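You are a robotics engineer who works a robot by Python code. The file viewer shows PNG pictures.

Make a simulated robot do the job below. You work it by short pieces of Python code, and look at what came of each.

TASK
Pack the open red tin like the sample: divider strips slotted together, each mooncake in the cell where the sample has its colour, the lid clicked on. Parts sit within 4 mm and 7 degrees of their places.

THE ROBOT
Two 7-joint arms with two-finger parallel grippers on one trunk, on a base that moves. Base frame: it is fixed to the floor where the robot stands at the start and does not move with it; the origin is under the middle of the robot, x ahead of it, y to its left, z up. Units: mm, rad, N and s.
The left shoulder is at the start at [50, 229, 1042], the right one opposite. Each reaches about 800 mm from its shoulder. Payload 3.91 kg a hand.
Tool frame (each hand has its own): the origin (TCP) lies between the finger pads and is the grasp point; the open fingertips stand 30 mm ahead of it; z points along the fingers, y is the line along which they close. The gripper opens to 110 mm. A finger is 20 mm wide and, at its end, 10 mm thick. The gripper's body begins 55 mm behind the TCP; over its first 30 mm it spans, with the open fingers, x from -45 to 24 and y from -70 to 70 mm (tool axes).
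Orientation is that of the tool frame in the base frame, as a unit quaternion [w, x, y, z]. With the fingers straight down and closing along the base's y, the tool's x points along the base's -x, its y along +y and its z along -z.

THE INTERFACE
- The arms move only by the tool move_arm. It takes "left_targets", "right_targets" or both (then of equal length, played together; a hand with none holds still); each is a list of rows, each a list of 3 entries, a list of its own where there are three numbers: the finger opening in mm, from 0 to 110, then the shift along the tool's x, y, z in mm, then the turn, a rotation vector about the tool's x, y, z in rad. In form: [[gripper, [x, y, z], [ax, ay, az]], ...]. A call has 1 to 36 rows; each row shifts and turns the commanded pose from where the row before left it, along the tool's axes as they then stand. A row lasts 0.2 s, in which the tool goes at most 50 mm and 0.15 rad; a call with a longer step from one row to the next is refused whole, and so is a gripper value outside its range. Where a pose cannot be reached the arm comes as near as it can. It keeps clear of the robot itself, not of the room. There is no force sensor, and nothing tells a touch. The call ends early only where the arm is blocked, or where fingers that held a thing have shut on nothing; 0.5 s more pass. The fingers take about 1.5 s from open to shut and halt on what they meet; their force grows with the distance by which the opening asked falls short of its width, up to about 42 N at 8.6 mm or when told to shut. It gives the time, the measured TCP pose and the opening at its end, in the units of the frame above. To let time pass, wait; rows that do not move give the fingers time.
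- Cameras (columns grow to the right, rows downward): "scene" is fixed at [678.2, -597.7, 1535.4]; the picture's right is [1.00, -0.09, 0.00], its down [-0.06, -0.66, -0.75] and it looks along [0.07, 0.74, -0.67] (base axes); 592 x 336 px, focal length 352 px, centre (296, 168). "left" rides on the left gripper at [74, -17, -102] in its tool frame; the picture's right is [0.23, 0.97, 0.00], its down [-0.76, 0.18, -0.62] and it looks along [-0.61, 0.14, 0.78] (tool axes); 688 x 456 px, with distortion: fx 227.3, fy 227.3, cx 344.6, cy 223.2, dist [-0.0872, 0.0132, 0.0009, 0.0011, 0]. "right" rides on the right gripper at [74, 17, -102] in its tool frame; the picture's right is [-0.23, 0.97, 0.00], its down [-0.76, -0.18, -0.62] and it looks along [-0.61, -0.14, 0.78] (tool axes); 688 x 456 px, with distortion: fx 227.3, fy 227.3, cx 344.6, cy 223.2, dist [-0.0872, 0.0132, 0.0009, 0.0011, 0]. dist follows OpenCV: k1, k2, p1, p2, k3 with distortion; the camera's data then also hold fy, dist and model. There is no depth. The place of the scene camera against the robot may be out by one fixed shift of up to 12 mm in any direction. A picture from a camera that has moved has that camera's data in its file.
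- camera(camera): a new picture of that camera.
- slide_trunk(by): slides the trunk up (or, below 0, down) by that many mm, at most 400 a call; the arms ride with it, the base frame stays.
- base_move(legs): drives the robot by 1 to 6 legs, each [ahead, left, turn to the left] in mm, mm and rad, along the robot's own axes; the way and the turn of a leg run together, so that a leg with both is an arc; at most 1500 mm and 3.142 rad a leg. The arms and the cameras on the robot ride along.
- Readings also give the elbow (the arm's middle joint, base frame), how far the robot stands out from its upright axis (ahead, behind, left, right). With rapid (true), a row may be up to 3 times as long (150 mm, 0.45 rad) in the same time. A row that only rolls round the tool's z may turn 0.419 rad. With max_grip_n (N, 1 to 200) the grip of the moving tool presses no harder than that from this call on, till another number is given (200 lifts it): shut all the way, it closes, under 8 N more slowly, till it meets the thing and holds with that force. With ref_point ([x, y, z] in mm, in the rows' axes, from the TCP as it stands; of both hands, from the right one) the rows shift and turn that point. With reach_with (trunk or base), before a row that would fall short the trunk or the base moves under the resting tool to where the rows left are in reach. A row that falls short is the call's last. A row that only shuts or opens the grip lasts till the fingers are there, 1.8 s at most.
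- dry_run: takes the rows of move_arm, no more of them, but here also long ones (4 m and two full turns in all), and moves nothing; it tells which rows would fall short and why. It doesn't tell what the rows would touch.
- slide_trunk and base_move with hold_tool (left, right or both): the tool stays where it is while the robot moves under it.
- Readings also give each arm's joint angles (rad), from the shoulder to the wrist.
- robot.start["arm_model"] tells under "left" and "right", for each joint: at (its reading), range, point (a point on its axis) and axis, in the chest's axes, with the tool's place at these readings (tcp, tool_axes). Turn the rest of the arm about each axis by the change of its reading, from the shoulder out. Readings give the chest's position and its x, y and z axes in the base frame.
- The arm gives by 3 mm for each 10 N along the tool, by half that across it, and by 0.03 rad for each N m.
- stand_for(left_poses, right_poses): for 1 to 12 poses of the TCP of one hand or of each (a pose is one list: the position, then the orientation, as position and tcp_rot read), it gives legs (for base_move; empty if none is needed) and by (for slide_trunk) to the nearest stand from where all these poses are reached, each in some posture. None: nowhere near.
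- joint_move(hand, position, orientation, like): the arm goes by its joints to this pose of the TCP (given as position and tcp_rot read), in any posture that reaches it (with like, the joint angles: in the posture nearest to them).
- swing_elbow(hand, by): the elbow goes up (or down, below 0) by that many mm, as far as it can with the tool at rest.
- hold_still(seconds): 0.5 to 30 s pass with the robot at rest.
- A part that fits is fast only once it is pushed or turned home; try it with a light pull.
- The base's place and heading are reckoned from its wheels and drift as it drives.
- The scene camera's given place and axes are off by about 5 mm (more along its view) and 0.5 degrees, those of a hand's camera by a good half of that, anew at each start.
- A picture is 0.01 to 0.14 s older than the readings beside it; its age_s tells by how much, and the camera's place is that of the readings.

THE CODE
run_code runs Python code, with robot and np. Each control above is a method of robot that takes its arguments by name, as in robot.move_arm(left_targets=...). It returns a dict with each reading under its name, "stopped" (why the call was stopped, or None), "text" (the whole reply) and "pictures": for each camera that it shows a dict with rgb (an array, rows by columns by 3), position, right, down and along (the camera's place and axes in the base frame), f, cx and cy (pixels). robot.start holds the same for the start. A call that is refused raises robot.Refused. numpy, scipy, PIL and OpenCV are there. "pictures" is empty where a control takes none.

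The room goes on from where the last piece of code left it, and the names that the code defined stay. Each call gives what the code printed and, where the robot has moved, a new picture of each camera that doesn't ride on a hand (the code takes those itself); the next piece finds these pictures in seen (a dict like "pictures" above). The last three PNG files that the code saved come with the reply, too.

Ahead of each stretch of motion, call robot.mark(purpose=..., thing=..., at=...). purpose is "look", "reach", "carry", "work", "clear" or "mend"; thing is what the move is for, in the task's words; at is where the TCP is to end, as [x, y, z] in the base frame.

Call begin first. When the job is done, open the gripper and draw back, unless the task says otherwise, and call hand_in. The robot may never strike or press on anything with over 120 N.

Request:
begin()

```text
The code runs in /workdir/runs/start0.
time: 0.0
left_position: [294.4, 494.6, 1049.4]
left_tcp_rot: [-0.001, 0.0, 1.0, 0.0]
left_width: 110.2
left_joint angles: [0.599, 1.859, -0.161, 1.798, 1.929, -1.944, 0.187]
left_elbow: [16.7, 526.9, 1125.5]
right_position: [404.4, -104.2, 1112.3]
right_tcp_rot: [0.001, 0.001, 1.0, 0.0]
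right_width: 110.0
right_joint angles: [2.005, 0.478, -1.295, 1.588, -1.134, 2.011, -1.874]
right_elbow: [304.9, -350.1, 1166.3]
trunk travel left (down, up): [-262.0, 241.0]
robot x, y, heading: [1.2, -0.2, 0.003]
stands out: [448.0, 295.0, 588.0, 422.0]
chest position: [-0.0, 0.3, 1041.3]
chest axes: [[1.0, 0.0, 0.0], [0.0, 1.0, 0.0], [0.0, 0.0, 1.0]]
at 0 s; pictures: scene
```

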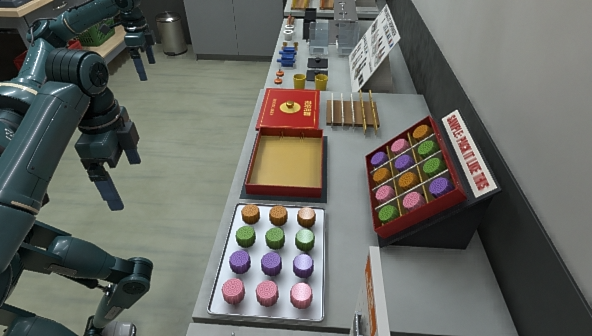

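```python
from PIL import Image
import json
print(robot.start.keys())
print(robot.start['arm_model'])
p=robot.camera(camera='scene')
print(p.keys()); print(p['text'])
s=p['pictures']['scene']
print({k:v for k,v in s.items() if k!='rgb'})
im=Image.fromarray(s['rgb'])
im.crop((190,60,520,336)).resize((330*5,276*5),Image.BICUBIC).save('s.png')
for c in ['left','right']:
    q=robot.camera(camera=c)['pictures'][c]
    print({k:v for k,v in q.items() if k!='rgb'})
    Image.fromarray(q['rgb']).resize((1376,912),Image.BICUBIC).save(c+'.png')
```

```text
dict_keys(['stopped', 'text', 'time', 'left_position', 'left_tcp_rot', 'left_width', 'left_joint angles', 'left_elbow', 'right_position', 'right_tcp_rot', 'right_width', 'right_joint angles', 'right_elbow', 'trunk travel left (down, up)', 'robot x, y, heading', 'stands out', 'chest position', 'chest axes', 'pictures', 'arm_model'])
{'left': {'at': [0.59812, 1.8593, -0.16092, 1.79839, 1.92807, -1.9436, 0.1864], 'range': [[-1.15192, 2.96706], [-0.40143, 2.56563], [-2.56563, 2.56563], [0.03491, 2.51327], [-2.86234, 2.86234], [-2.00713, 2.00713], [-3.00197, 3.00197]], 'point': [[50.0, 164.6, 0.0], [50.0, 229.0, 0.0], [35.1, 318.2, 21.9], [18.4, 527.1, 81.5], [107.2, 529.5, 123.0], [293.9, 494.4, 197.4], [293.9, 494.4, 142.4]], 'axis': [[0.0, -1.0, 0.0], [0.8264, 0.0, 0.5631], [0.1602, -0.9587, -0.2352], [0.4004, 0.2809, -0.8723], [-0.9151, 0.1719, -0.3647], [-0.1846, -0.9828, -0.0002], [-0.0005, -0.0001, 1.0]], 'slides': [False, False, False, False, False, False, False], 'tcp': [294.0, 494.4, 7.4], 'tool_axes': [[-1.0, -0.0008, -0.0005], [-0.0008, 1.0, 0.0001], [0.0005, 0.0001, -1.0]]}, 'right': {'at': [2.00591, 0.47787, -1.29538, 1.58895, -1.13516, 2.00992, -1.87518], 'range': [[-1.15192, 2.96706], [-0.40143, 2.56563], [-2.56563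, 2.56563], [0.03491, 2.51327], [-2.86234, 2.86234], [-2.00713, 2.00713], [-3.00197, 3.00197]], 'point': [[50.0, -164.6, 0.0], [50.0, -229.0, 0.0], [124.9, -271.8, 34.8], [305.4, -354.5, 124.7], [347.7, -280.6, 173.2], [403.2, -104.6, 260.2], [403.2, -104.5, 205.2]], 'axis': [[0.0, -1.0, 0.0], [0.4215, 0.0, -0.9068], [0.8052, -0.46, 0.3742], [-0.519, -0.2415, 0.82], [0.2721, 0.8627, 0.4263], [-0.9536, 0.3009, -0.0003], [0.0006, 0.0011, -1.0]], 'slides': [False, False, False, False, False, False, False], 'tcp': [403.3, -104.4, 70.2], 'tool_axes': [[-1.0, 0.0012, -0.0006], [0.0012, 1.0, 0.0011], [0.0006, 0.0011, -1.0]]}}
dict_keys(['stopped', 'text', 'taken', 'pictures'])
taken
{'position': array([ 678.2, -597.7, 1535.4]), 'right': array([ 0.9958, -0.0916,  0.    ]), 'down': array([-0.061 , -0.6626, -0.7465]), 'along': array([ 0.0684,  0.7434, -0.6654]), 'f': 352.1, 'cx': 296.0, 'cy': 168.0, 'age_s': 0.022}
{'position': array([ 220.5,  475.7, 1153.1]), 'right': array([-2.283e-01,  9.736e-01,  1.000e-04]), 'down': array([0.7616, 0.1784, 0.6231]), 'along': array([ 0.6067,  0.1422, -0.7821]), 'f': 227.3, 'cx': 344.6, 'cy': 223.2, 'fy': 227.3, 'dist': array([-0.0872,  0.0132,  0.0009,  0.0011,  0.    ]), 'model': 'radial', 'age_s': 0.032}
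{'position': array([ 329.5,  -86.8, 1215.1]), 'right': array([0.2278, 0.9737, 0.0013]), 'down': array([ 0.7613, -0.1789,  0.6232]), 'along': array([ 0.607 , -0.1409, -0.782 ]), 'f': 227.3, 'cx': 344.6, 'cy': 223.2, 'fy': 227.3, 'dist': array([-0.0872,  0.0132,  0.0009,  0.0011,  0.    ]), 'model': 'radial', 'age_s': 0.024}
at 0 s; pictures: s.png, left.png, right.png
```

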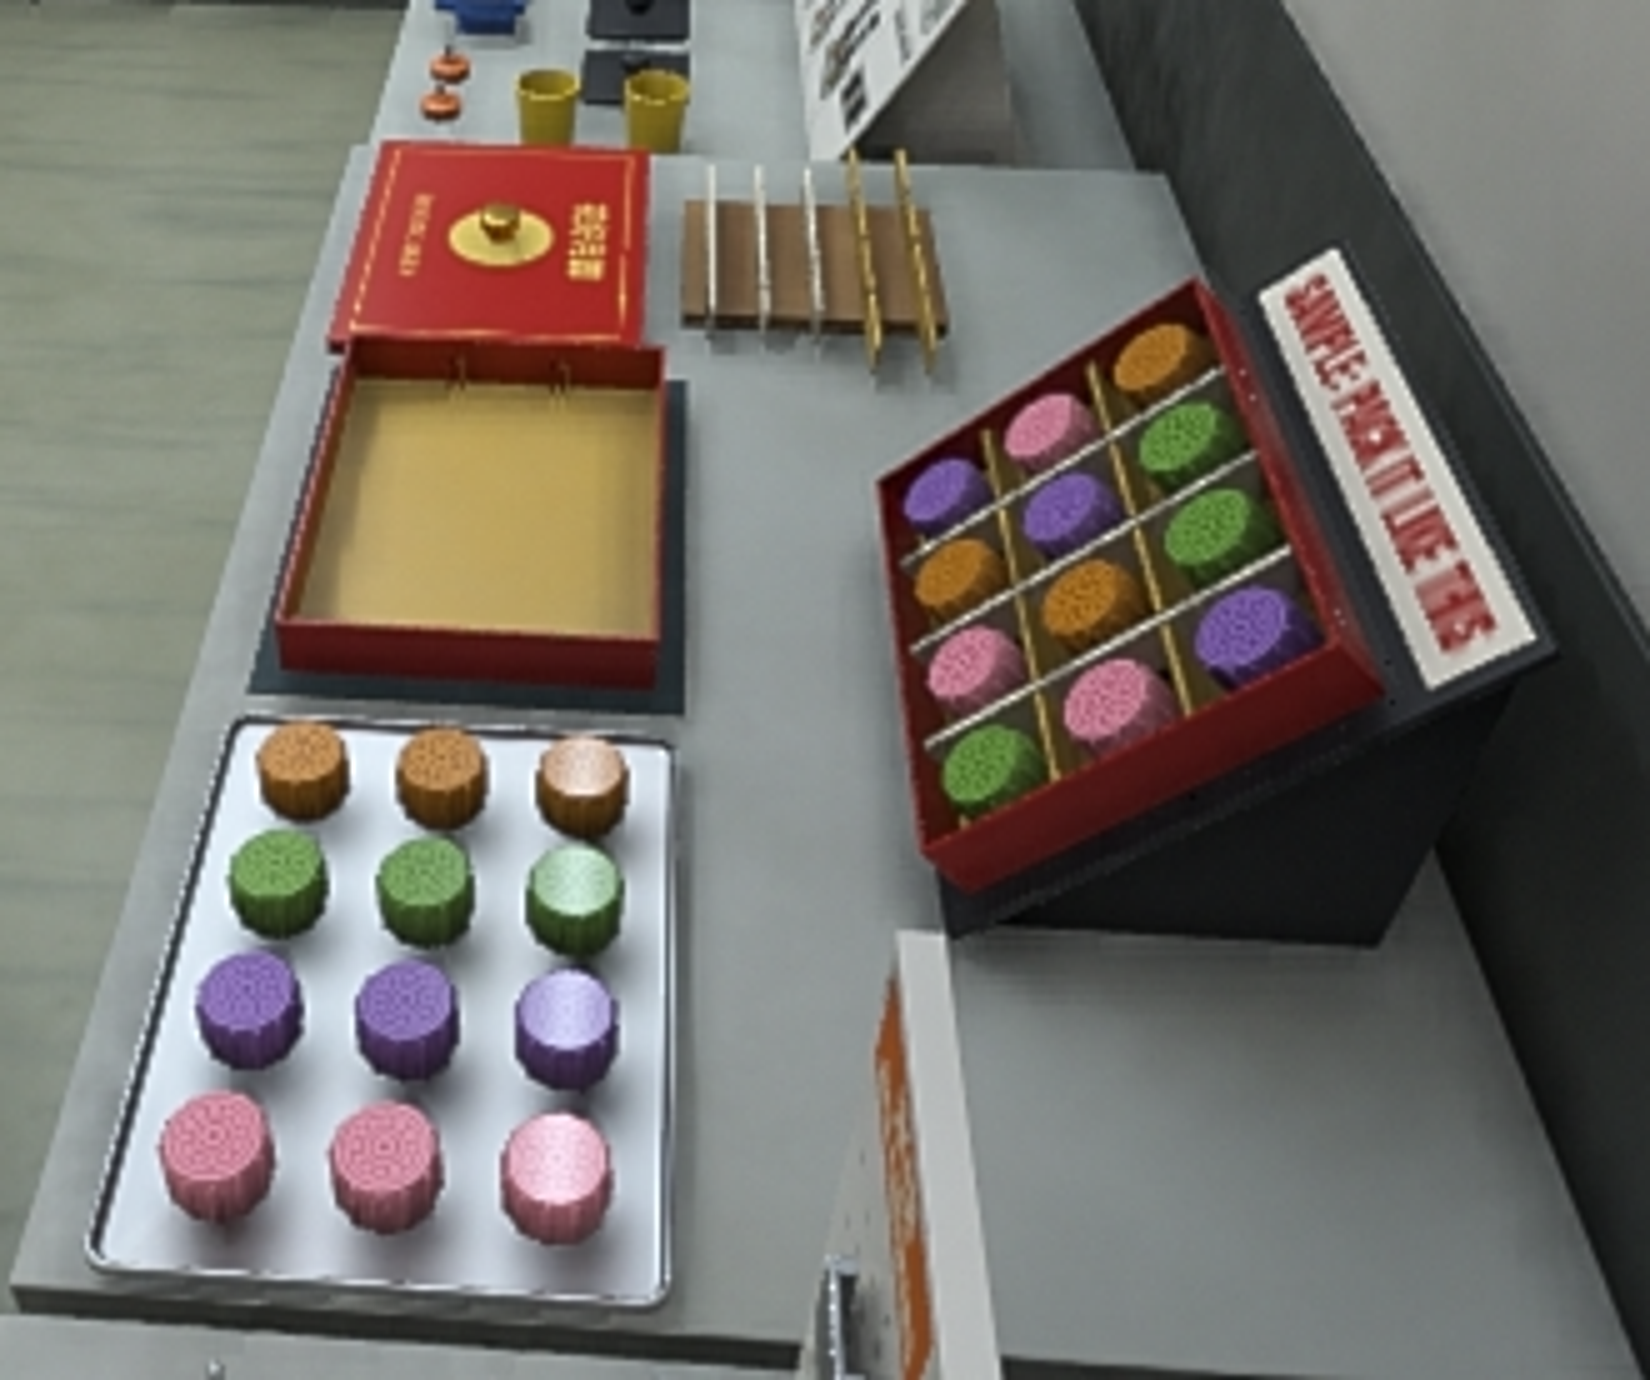

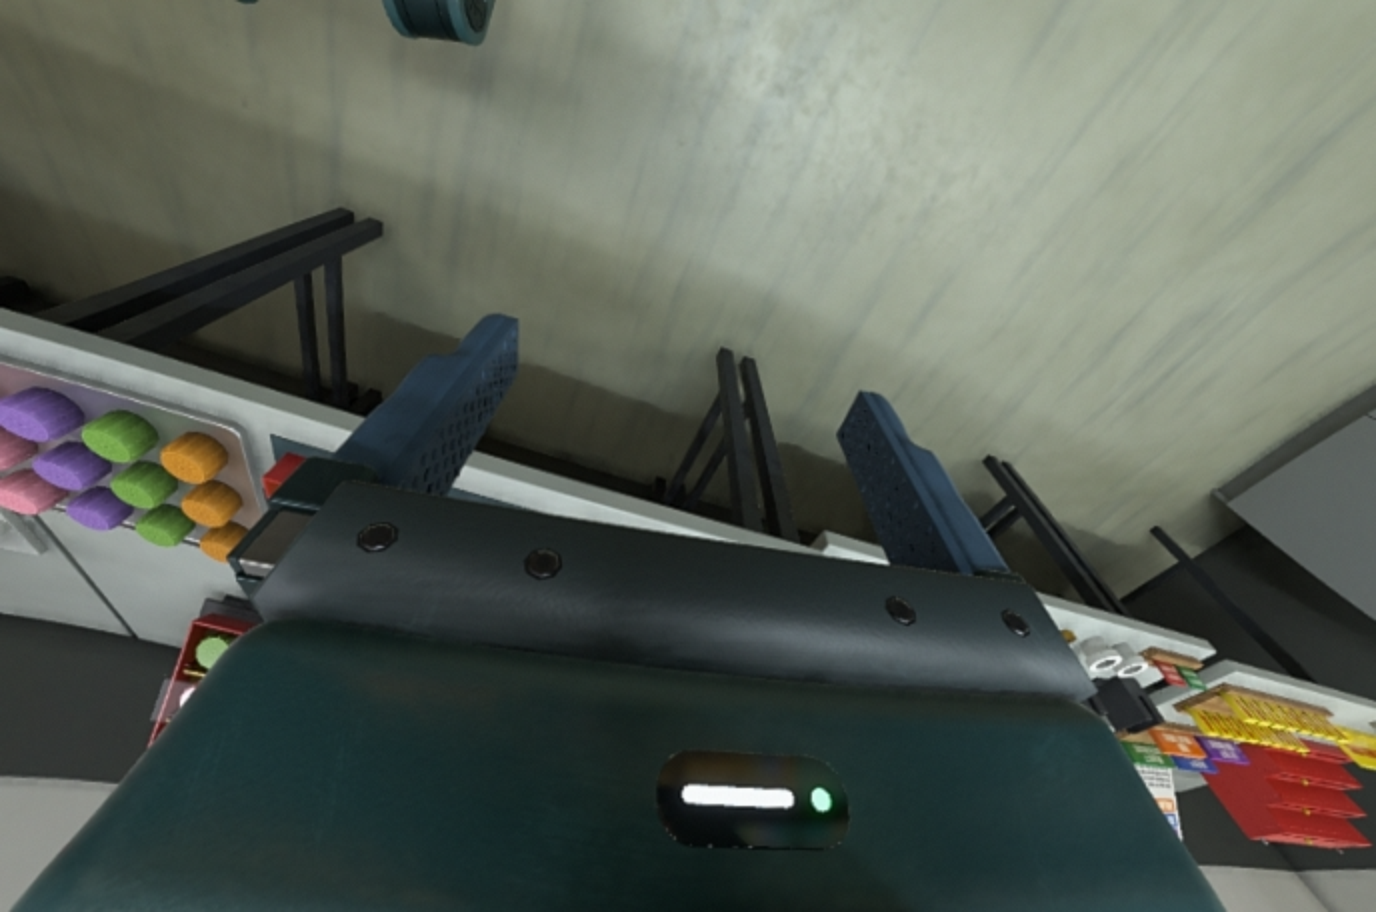

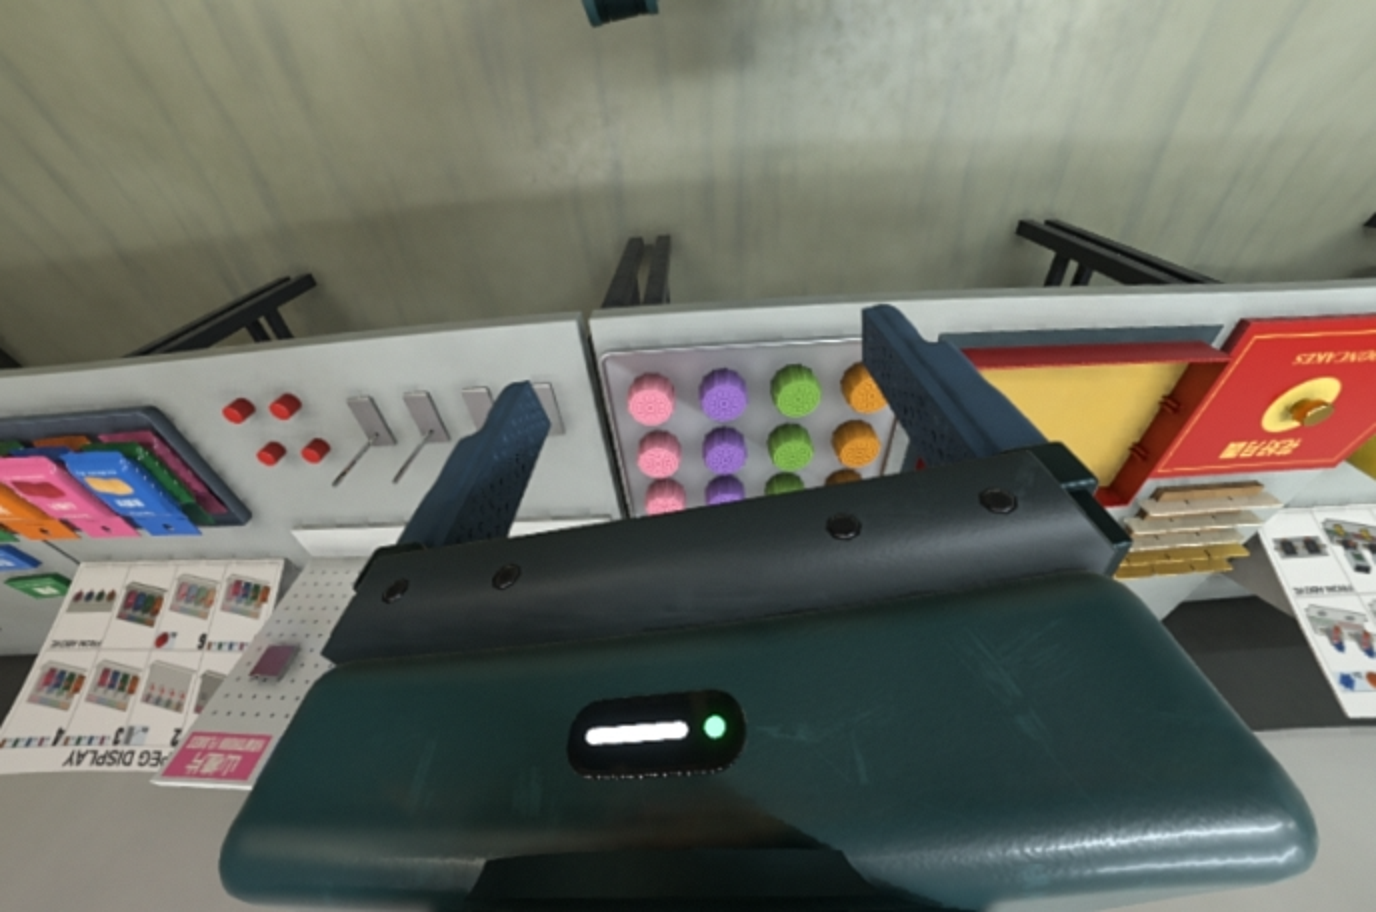

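```python
import cv2
from scipy.spatial.transform import Rotation as Rot
from scipy.optimize import least_squares
from PIL import ImageDraw
np.set_printoptions(precision=2,suppress=True,linewidth=160)
def grab(c,n=6):
    L=[robot.camera(camera=c)['pictures'][c] for _ in range(n)]
    q=dict(L[-1]); q['rgb']=np.clip(np.mean([l['rgb'].astype(float) for l in L],0)+.5,0,255).astype(np.uint8)
    q['name']=c
    return q
def KD(q):
    K=np.array([[q['f'],0,q['cx']],[0,q.get('fy',q['f']),q['cy']],[0,0,1.]])
    return K,np.array(q.get('dist',np.zeros(5)),float)
def RM(q):
    M=np.array([q['right'],q['down'],q['along']],float)
    u,_,v=np.linalg.svd(M); return u@v
def proj(q,P):
    P=np.atleast_2d(np.array(P,float)); X=(P-q['position'])@RM(q).T
    K,D=KD(q)
    x=X[:,0]/X[:,2]; y=X[:,1]/X[:,2]; r2=x*x+y*y
    k=1+D[0]*r2+D[1]*r2*r2+D[4]*r2**3
    xd=x*k+2*D[2]*x*y+D[3]*(r2+2*x*x); yd=y*k+D[2]*(r2+2*y*y)+2*D[3]*x*y
    return np.stack([K[0,0]*xd+K[0,2],K[1,1]*yd+K[1,2]],1)
def ray(q,uv):
    K,D=KD(q); uv=np.array(uv,float).reshape(-1,1,2)
    n=cv2.undistortPointsIter(uv,K,D,None,None,(cv2.TERM_CRITERIA_COUNT|cv2.TERM_CRITERIA_EPS,100,1e-9)).reshape(-1,2)
    d=np.c_[n,np.ones(len(n))]@RM(q); return d/np.linalg.norm(d,axis=1,keepdims=True)
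def onz(q,uv,z,ax=2):
    d=ray(q,uv); t=(z-q['position'][ax])/d[:,ax]; return np.squeeze(q['position']+d*t[:,None])
def tri(*obs):
    A=np.zeros((3,3));b=np.zeros(3)
    for q,uv in obs:
        d=ray(q,uv)[0];M=np.eye(3)-np.outer(d,d);A+=M;b+=M@q['position']
    P=np.linalg.solve(A,b)
    return P,[round(float(np.linalg.norm(np.cross(P-q['position'],ray(q,uv)[0]))),1) for q,uv in obs]
def crop(q,box,sc,fn,pts=None,lines=None,gamma=1.0,grid=True):
    x0,y0,x1,y1=box
    a=(255*(q['rgb']/255.)**gamma).astype(np.uint8)
    im=Image.fromarray(a).crop(box).resize(((x1-x0)*sc,(y1-y0)*sc),Image.BICUBIC)
    d=ImageDraw.Draw(im)
    T=lambda u,v:((u-x0+.5)*sc,(v-y0+.5)*sc)
    st=10 if sc>=5 else 20 if sc>=3 else 50
    if grid:
        for u in range((x0//st+1)*st,x1,st):
            X=T(u,0)[0]; d.line([X,0,X,8],fill=(0,255,255)); d.text((X-8,9),str(u),fill=(0,255,255))
        for v in range((y0//st+1)*st,y1,st):
            Y=T(0,v)[1]; d.line([0,Y,8,Y],fill=(0,255,255)); d.text((10,Y-5),str(v),fill=(0,255,255))
    if pts is not None:
        for u,v in proj(q,pts):
            X,Y=T(u,v); d.line([X-5,Y,X+5,Y],fill=(0,255,0)); d.line([X,Y-5,X,Y+5],fill=(0,255,0))
    if lines is not None:
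        for a_,b_ in lines:
            uv=proj(q,np.linspace(a_,b_,20)); d.line([T(u,v) for u,v in uv],fill=(0,255,255),width=1)
    im.save(fn)
def cp(box,sc,X,Y): return (X/sc+box[0]-.5,Y/sc+box[1]-.5)
S0=grab('scene',10);R0=grab('right',10);L0=grab('left',10)
crop(S0,(235,80,395,210),9,'s.png')
crop(R0,(440,140,688,300),6,'r.png')
crop(R0,(550,230,660,300),14,'r2.png')
```

```text
at 0 s; pictures: s.png, r.png, r2.png
```

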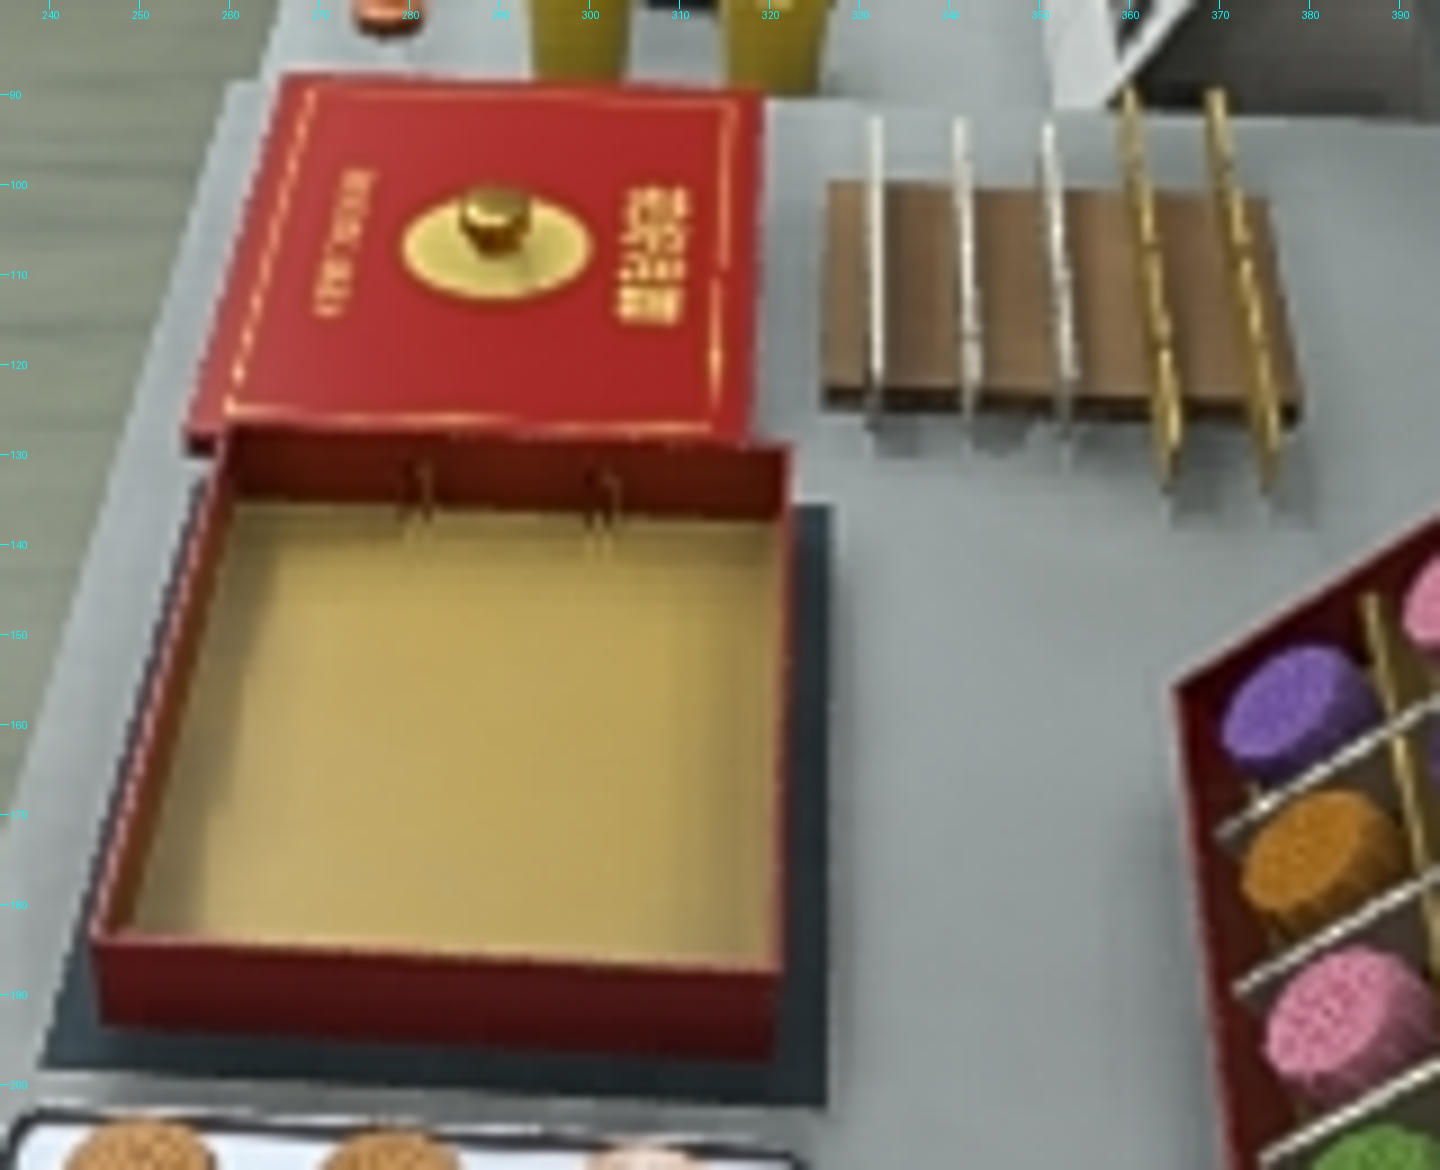

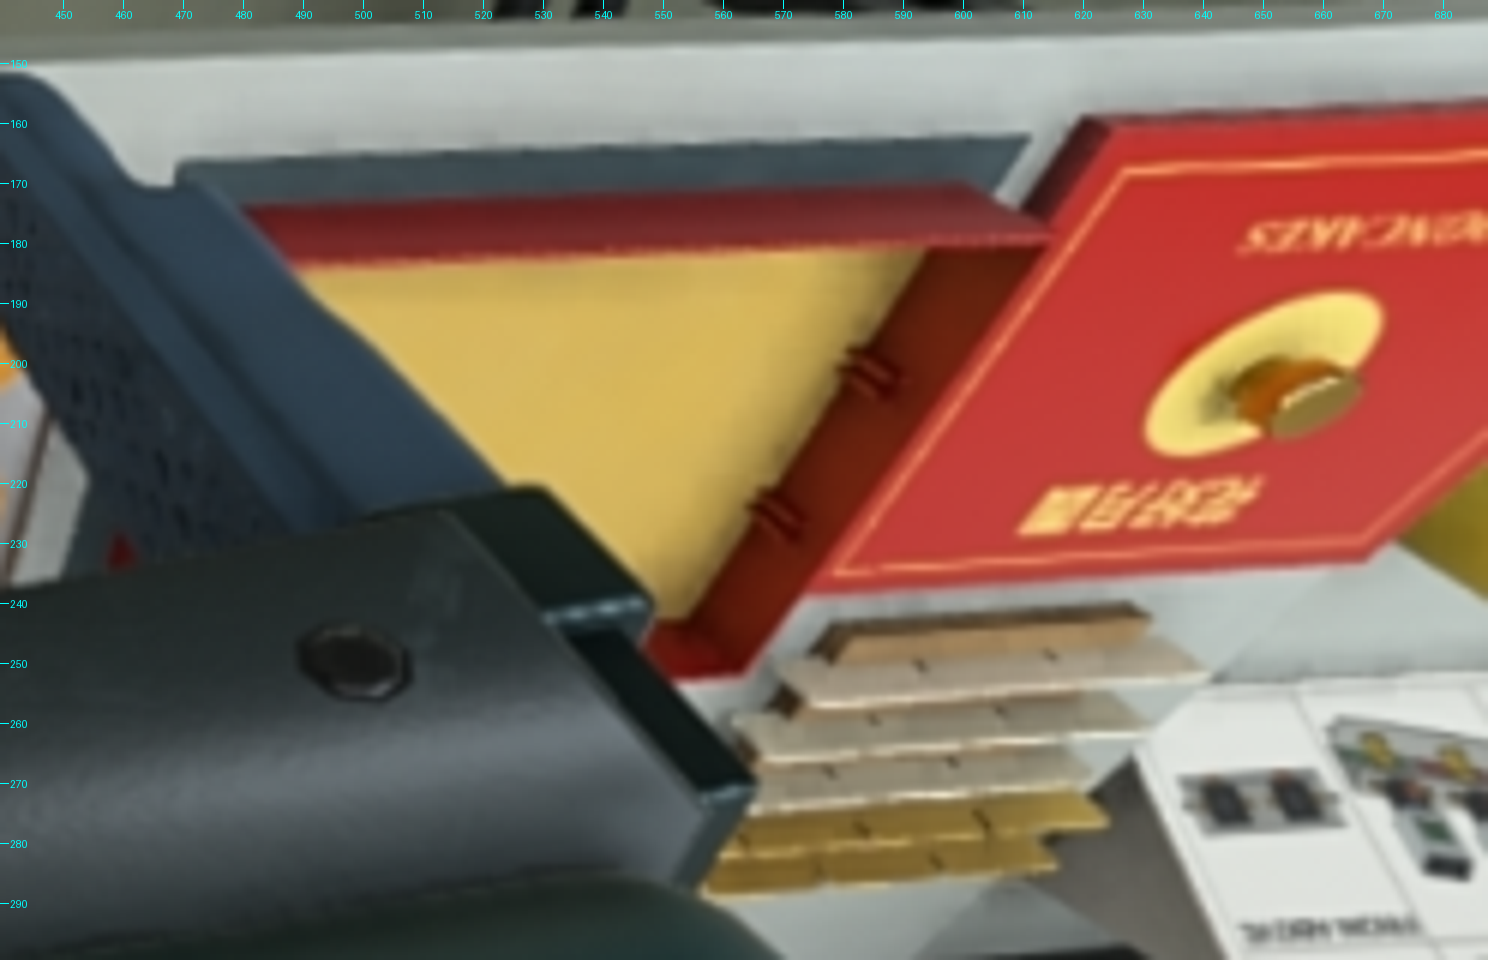

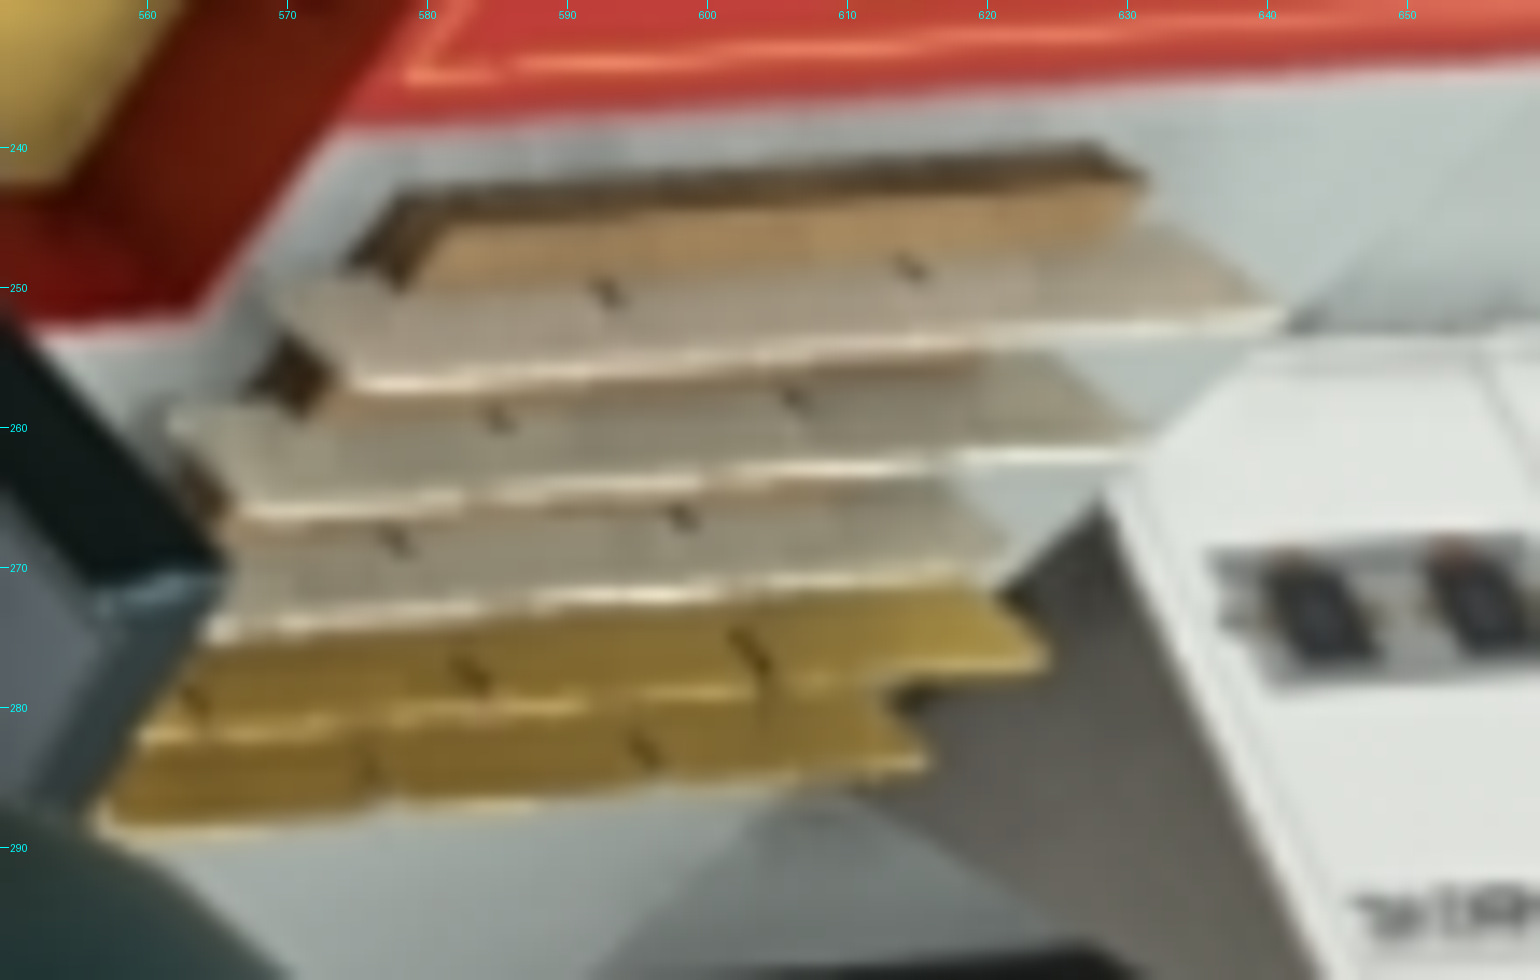

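```python
bs=(235,80,395,210);br=(440,140,688,300);br2=(550,230,660,300)
s_=lambda X,Y:(S0,cp(bs,9,X,Y)); r_=lambda X,Y:(R0,cp(br,6,X,Y)); r2_=lambda X,Y:(R0,cp(br2,14,X,Y))
print('tin rim near-left',tri(s_(226,427),r_(1052,238)))
print('tin rim far-left',tri(s_(789,447),r_(745,672)))
print('lid top near-right',tri(s_(187,430),r_(1110,127)))
print('lid top far-left',tri(s_(768,90),r_(1365,562)))
print('knob top',tri(s_(496,203),r_(1317,408)))
print('mat near right',tri(s_(40,1067),r_(178,162)))
print('white1 top left end',tri(s_(877,117),r2_(1290,318)))
print('white2 top left end',tri(s_(961,119),r2_(1145,452)))
print('gold1 top left end',tri(s_(1129,88),r2_(1050,662)))
print('gold2 top left end',tri(s_(1216,90),r2_(932,765)))
print('rack top near-left',tri(s_(829,181),r2_(1150,182)))
print('rack top near-right',tri(s_(823,384),r2_(445,228)))
crop(S0,(195,190,345,336),9,'s.png')
crop(R0,(290,150,460,270),8,'r.png')
crop(L0,(0,170,160,300),8,'l.png')
```

```text
tin rim near-left (array([644.6 , 421.73, 825.95]), [0.7, 0.7])
tin rim far-left (array([860.17, 390.35, 824.11]), [0.2, 0.2])
lid top near-right (array([627.15, 467.78, 791.79]), [0.7, 0.7])
lid top far-left (array([901.14, 724.48, 791.84]), [1.7, 1.7])
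knob top (array([762.67, 592.58, 817.08]), [1.3, 1.3])
mat near right (array([576.69, 122.24, 785.48]), [1.4, 1.4])
white1 top left end (array([939.82, 655.32, 814.67]), [1.7, 1.7])
white2 top left end (array([975.63, 643.05, 818.1 ]), [1.2, 1.2])
gold1 top left end (array([1058.31,  668.62,  815.93]), [1.8, 1.8])
gold2 top left end (array([1097.29,  662.52,  815.77]), [1.3, 1.3])
rack top near-left (array([916.07, 634.94, 793.74]), [0.6, 0.6])
rack top near-right (array([887.95, 472.91, 795.28]), [0.1, 0.1])
at 0 s; pictures: s.png, r.png, l.png
```

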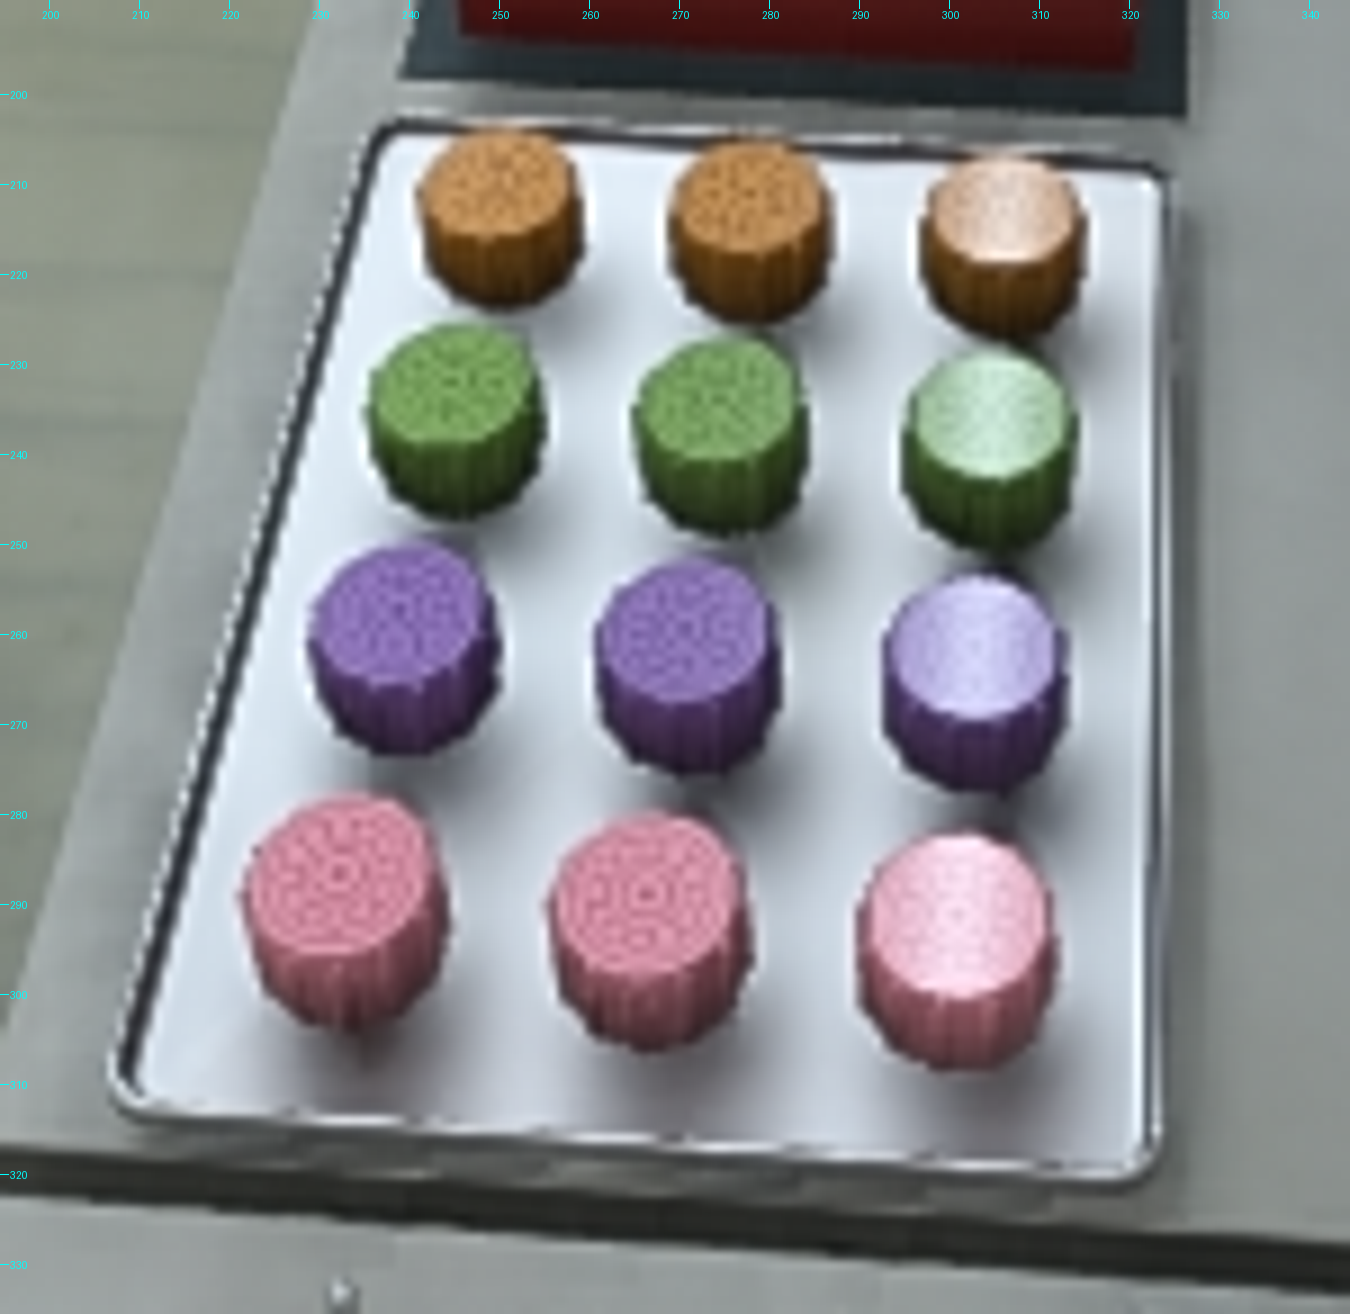

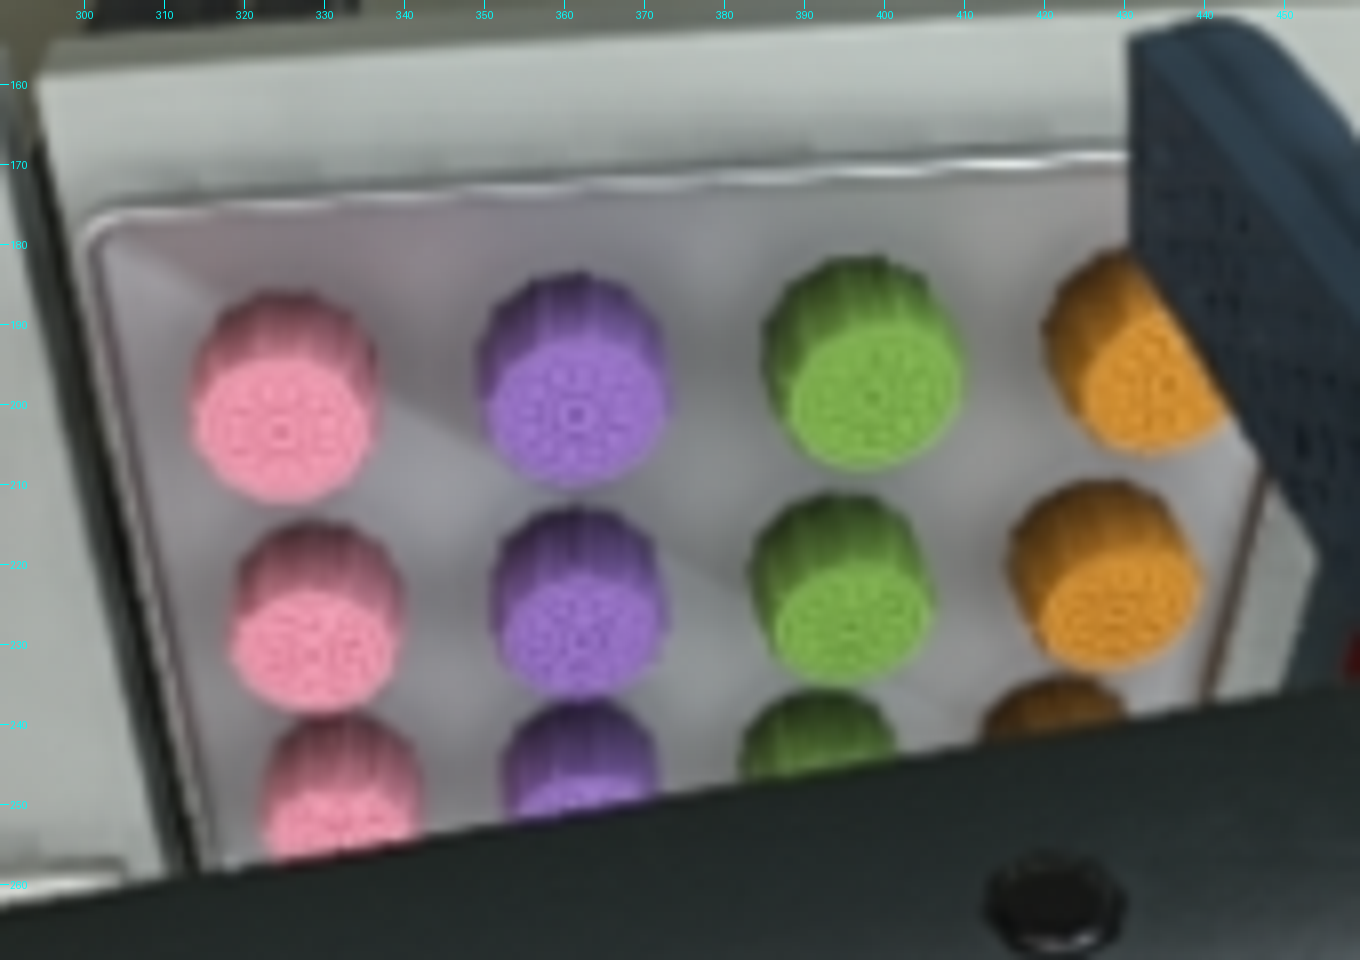

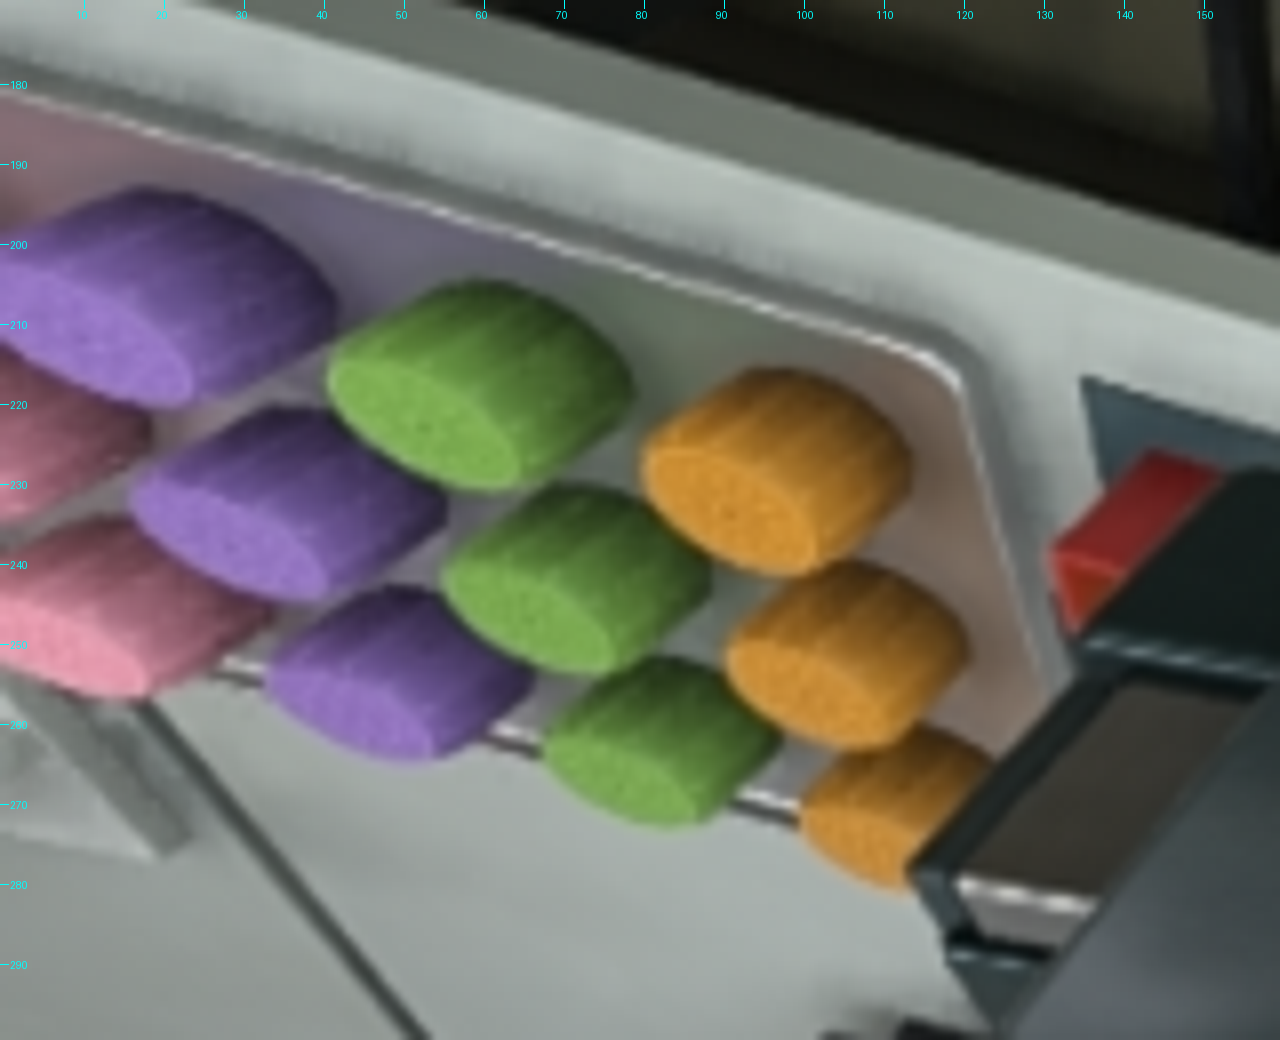

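```python
bs2=(195,190,345,336);br3=(290,150,460,270);bl=(0,170,160,300)
s2=lambda X,Y:(S0,cp(bs2,9,X,Y)); r3=lambda X,Y:(R0,cp(br3,8,X,Y)); l_=lambda X,Y:(L0,cp(bl,8,X,Y))
cs={'o0':(498,183),'o1':(749,197),'o2':(1003,210),'g0':(454,382),'g1':(719,398),'g2':(991,413),'v0':(399,610),'v1':(686,630),'v2':(976,646),'p0':(339,872),'p1':(647,893),'p2':(956,914)}
cr={'p0':(281,431),'v0':(575,414),'g0':(873,397),'o0':(1166,385),'p1':(314,652),'v1':(582,639),'g1':(852,627),'o1':(1121,613)}
cl={'v0':(88,332),'g0':(425,423),'o0':(728,510),'v1':(228,541),'g1':(527,618),'o1':(806,696),'v2':(354,710),'g2':(620,779)}
for k in cs:
    o=[s2(*cs[k])]
    if k in cr:o.append(r3(*cr[k]))
    if k in cl:o.append(l_(*cl[k]))
    if len(o)>1: print(k,tri(*o), tri(*o[1:]) if len(o)==3 else '')
print(tri(s_(93,937),l_(1053,552)),tri(s_(99,1023),l_(1155,452)),tri(s_(40,1067),l_(1083,377),r_(178,162)))
for X,Y in [(226,427),(789,447),(780,972),(93,937)]: print(onz(S0,cp(bs,9,X,Y),825))
def ortho(q,z,xr,yr,res,fn=None,gamma=1.0,st=None):
    # picture: up = +x, left = +y
    xs=np.arange(xr[1],xr[0],-res); ys=np.arange(yr[1],yr[0],-res)
    X,Y=np.meshgrid(xs,ys,indexing='ij')
    uv=proj(q,np.c_[X.ravel(),Y.ravel(),np.full(X.size,z)]).astype(np.float32)
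    a=(255*(q['rgb']/255.)**gamma).astype(np.uint8)
    o=cv2.remap(a,uv[:,0].reshape(X.shape),uv[:,1].reshape(X.shape),cv2.INTER_CUBIC)
    im=Image.fromarray(o); d=ImageDraw.Draw(im)
    st=st or (50 if res>=.6 else 20 if res>.25 else 10)
    for x in range(int(xr[0]//st+1)*st,int(xr[1]),st):
        r=(xr[1]-x)/res; d.line([0,r,8,r],fill=(0,255,255)); d.text((10,r-5),str(x),fill=(0,255,255))
    for y in range(int(yr[0]//st+1)*st,int(yr[1]),st):
        c=(yr[1]-y)/res; d.line([c,0,c,8],fill=(0,255,255)); d.text((c-8,9),str(y),fill=(0,255,255))
    if fn: im.save(fn)
    return im
ortho(S0,820,(450,1400),(-400,850),0.8,'s.png')
crop(S0,(355,100,510,255),9,'r.png')
Image.fromarray(S0['rgb']).resize((592*3,336*3),Image.BICUBIC).save('l.png')
```

```text
o0 (array([608.47,  32.01, 835.69]), [5.4, 6.5, 4.5]) (array([601.18,  34.16, 841.41]), [2.9, 2.9])
o1 (array([682.02,  20.45, 835.43]), [5.0, 6.9, 5.0]) (array([673.32,  23.25, 841.61]), [3.3, 3.3])
g0 (array([596.23, -40.31, 835.44]), [5.9, 6.7, 5.0]) (array([588.28, -37.19, 841.84]), [2.9, 2.9])
g1 (array([669.47, -52.74, 835.85]), [5.3, 6.8, 5.2]) (array([660.15, -48.94, 842.47]), [2.9, 2.9])
g2 (array([746.47, -69.62, 838.43]), [2.0, 2.0]) 
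v0 (array([ 583.9 , -113.17,  835.13]), [5.2, 5.9, 4.7]) (array([ 576.65, -109.25,  841.35]), [2.5, 2.5])
v1 (array([ 657.43, -125.92,  835.5 ]), [5.4, 7.1, 5.7]) (array([ 647.32, -120.4 ,  843.08]), [3.1, 3.1])
v2 (array([ 734.14, -142.55,  838.6 ]), [2.5, 2.5]) 
p0 (array([ 573.86, -183.63,  825.71]), [2.4, 2.4]) 
p1 (array([ 648.61, -195.74,  824.73]), [2.5, 2.5]) 
(array([598.85, 122.47, 842.63]), [1.3, 1.3]) (array([597.32, 123.42, 803.75]), [0.9, 0.9]) (array([574.03, 112.13, 799.53]), [5.1, 3.8, 6.4])
[644.52 421.94 825.  ]
[859.89 388.76 825.  ]
[815.09 106.06 825.  ]
[597.83 142.01 825.  ]
at 0 s; pictures: s.png, r.png, l.png
```

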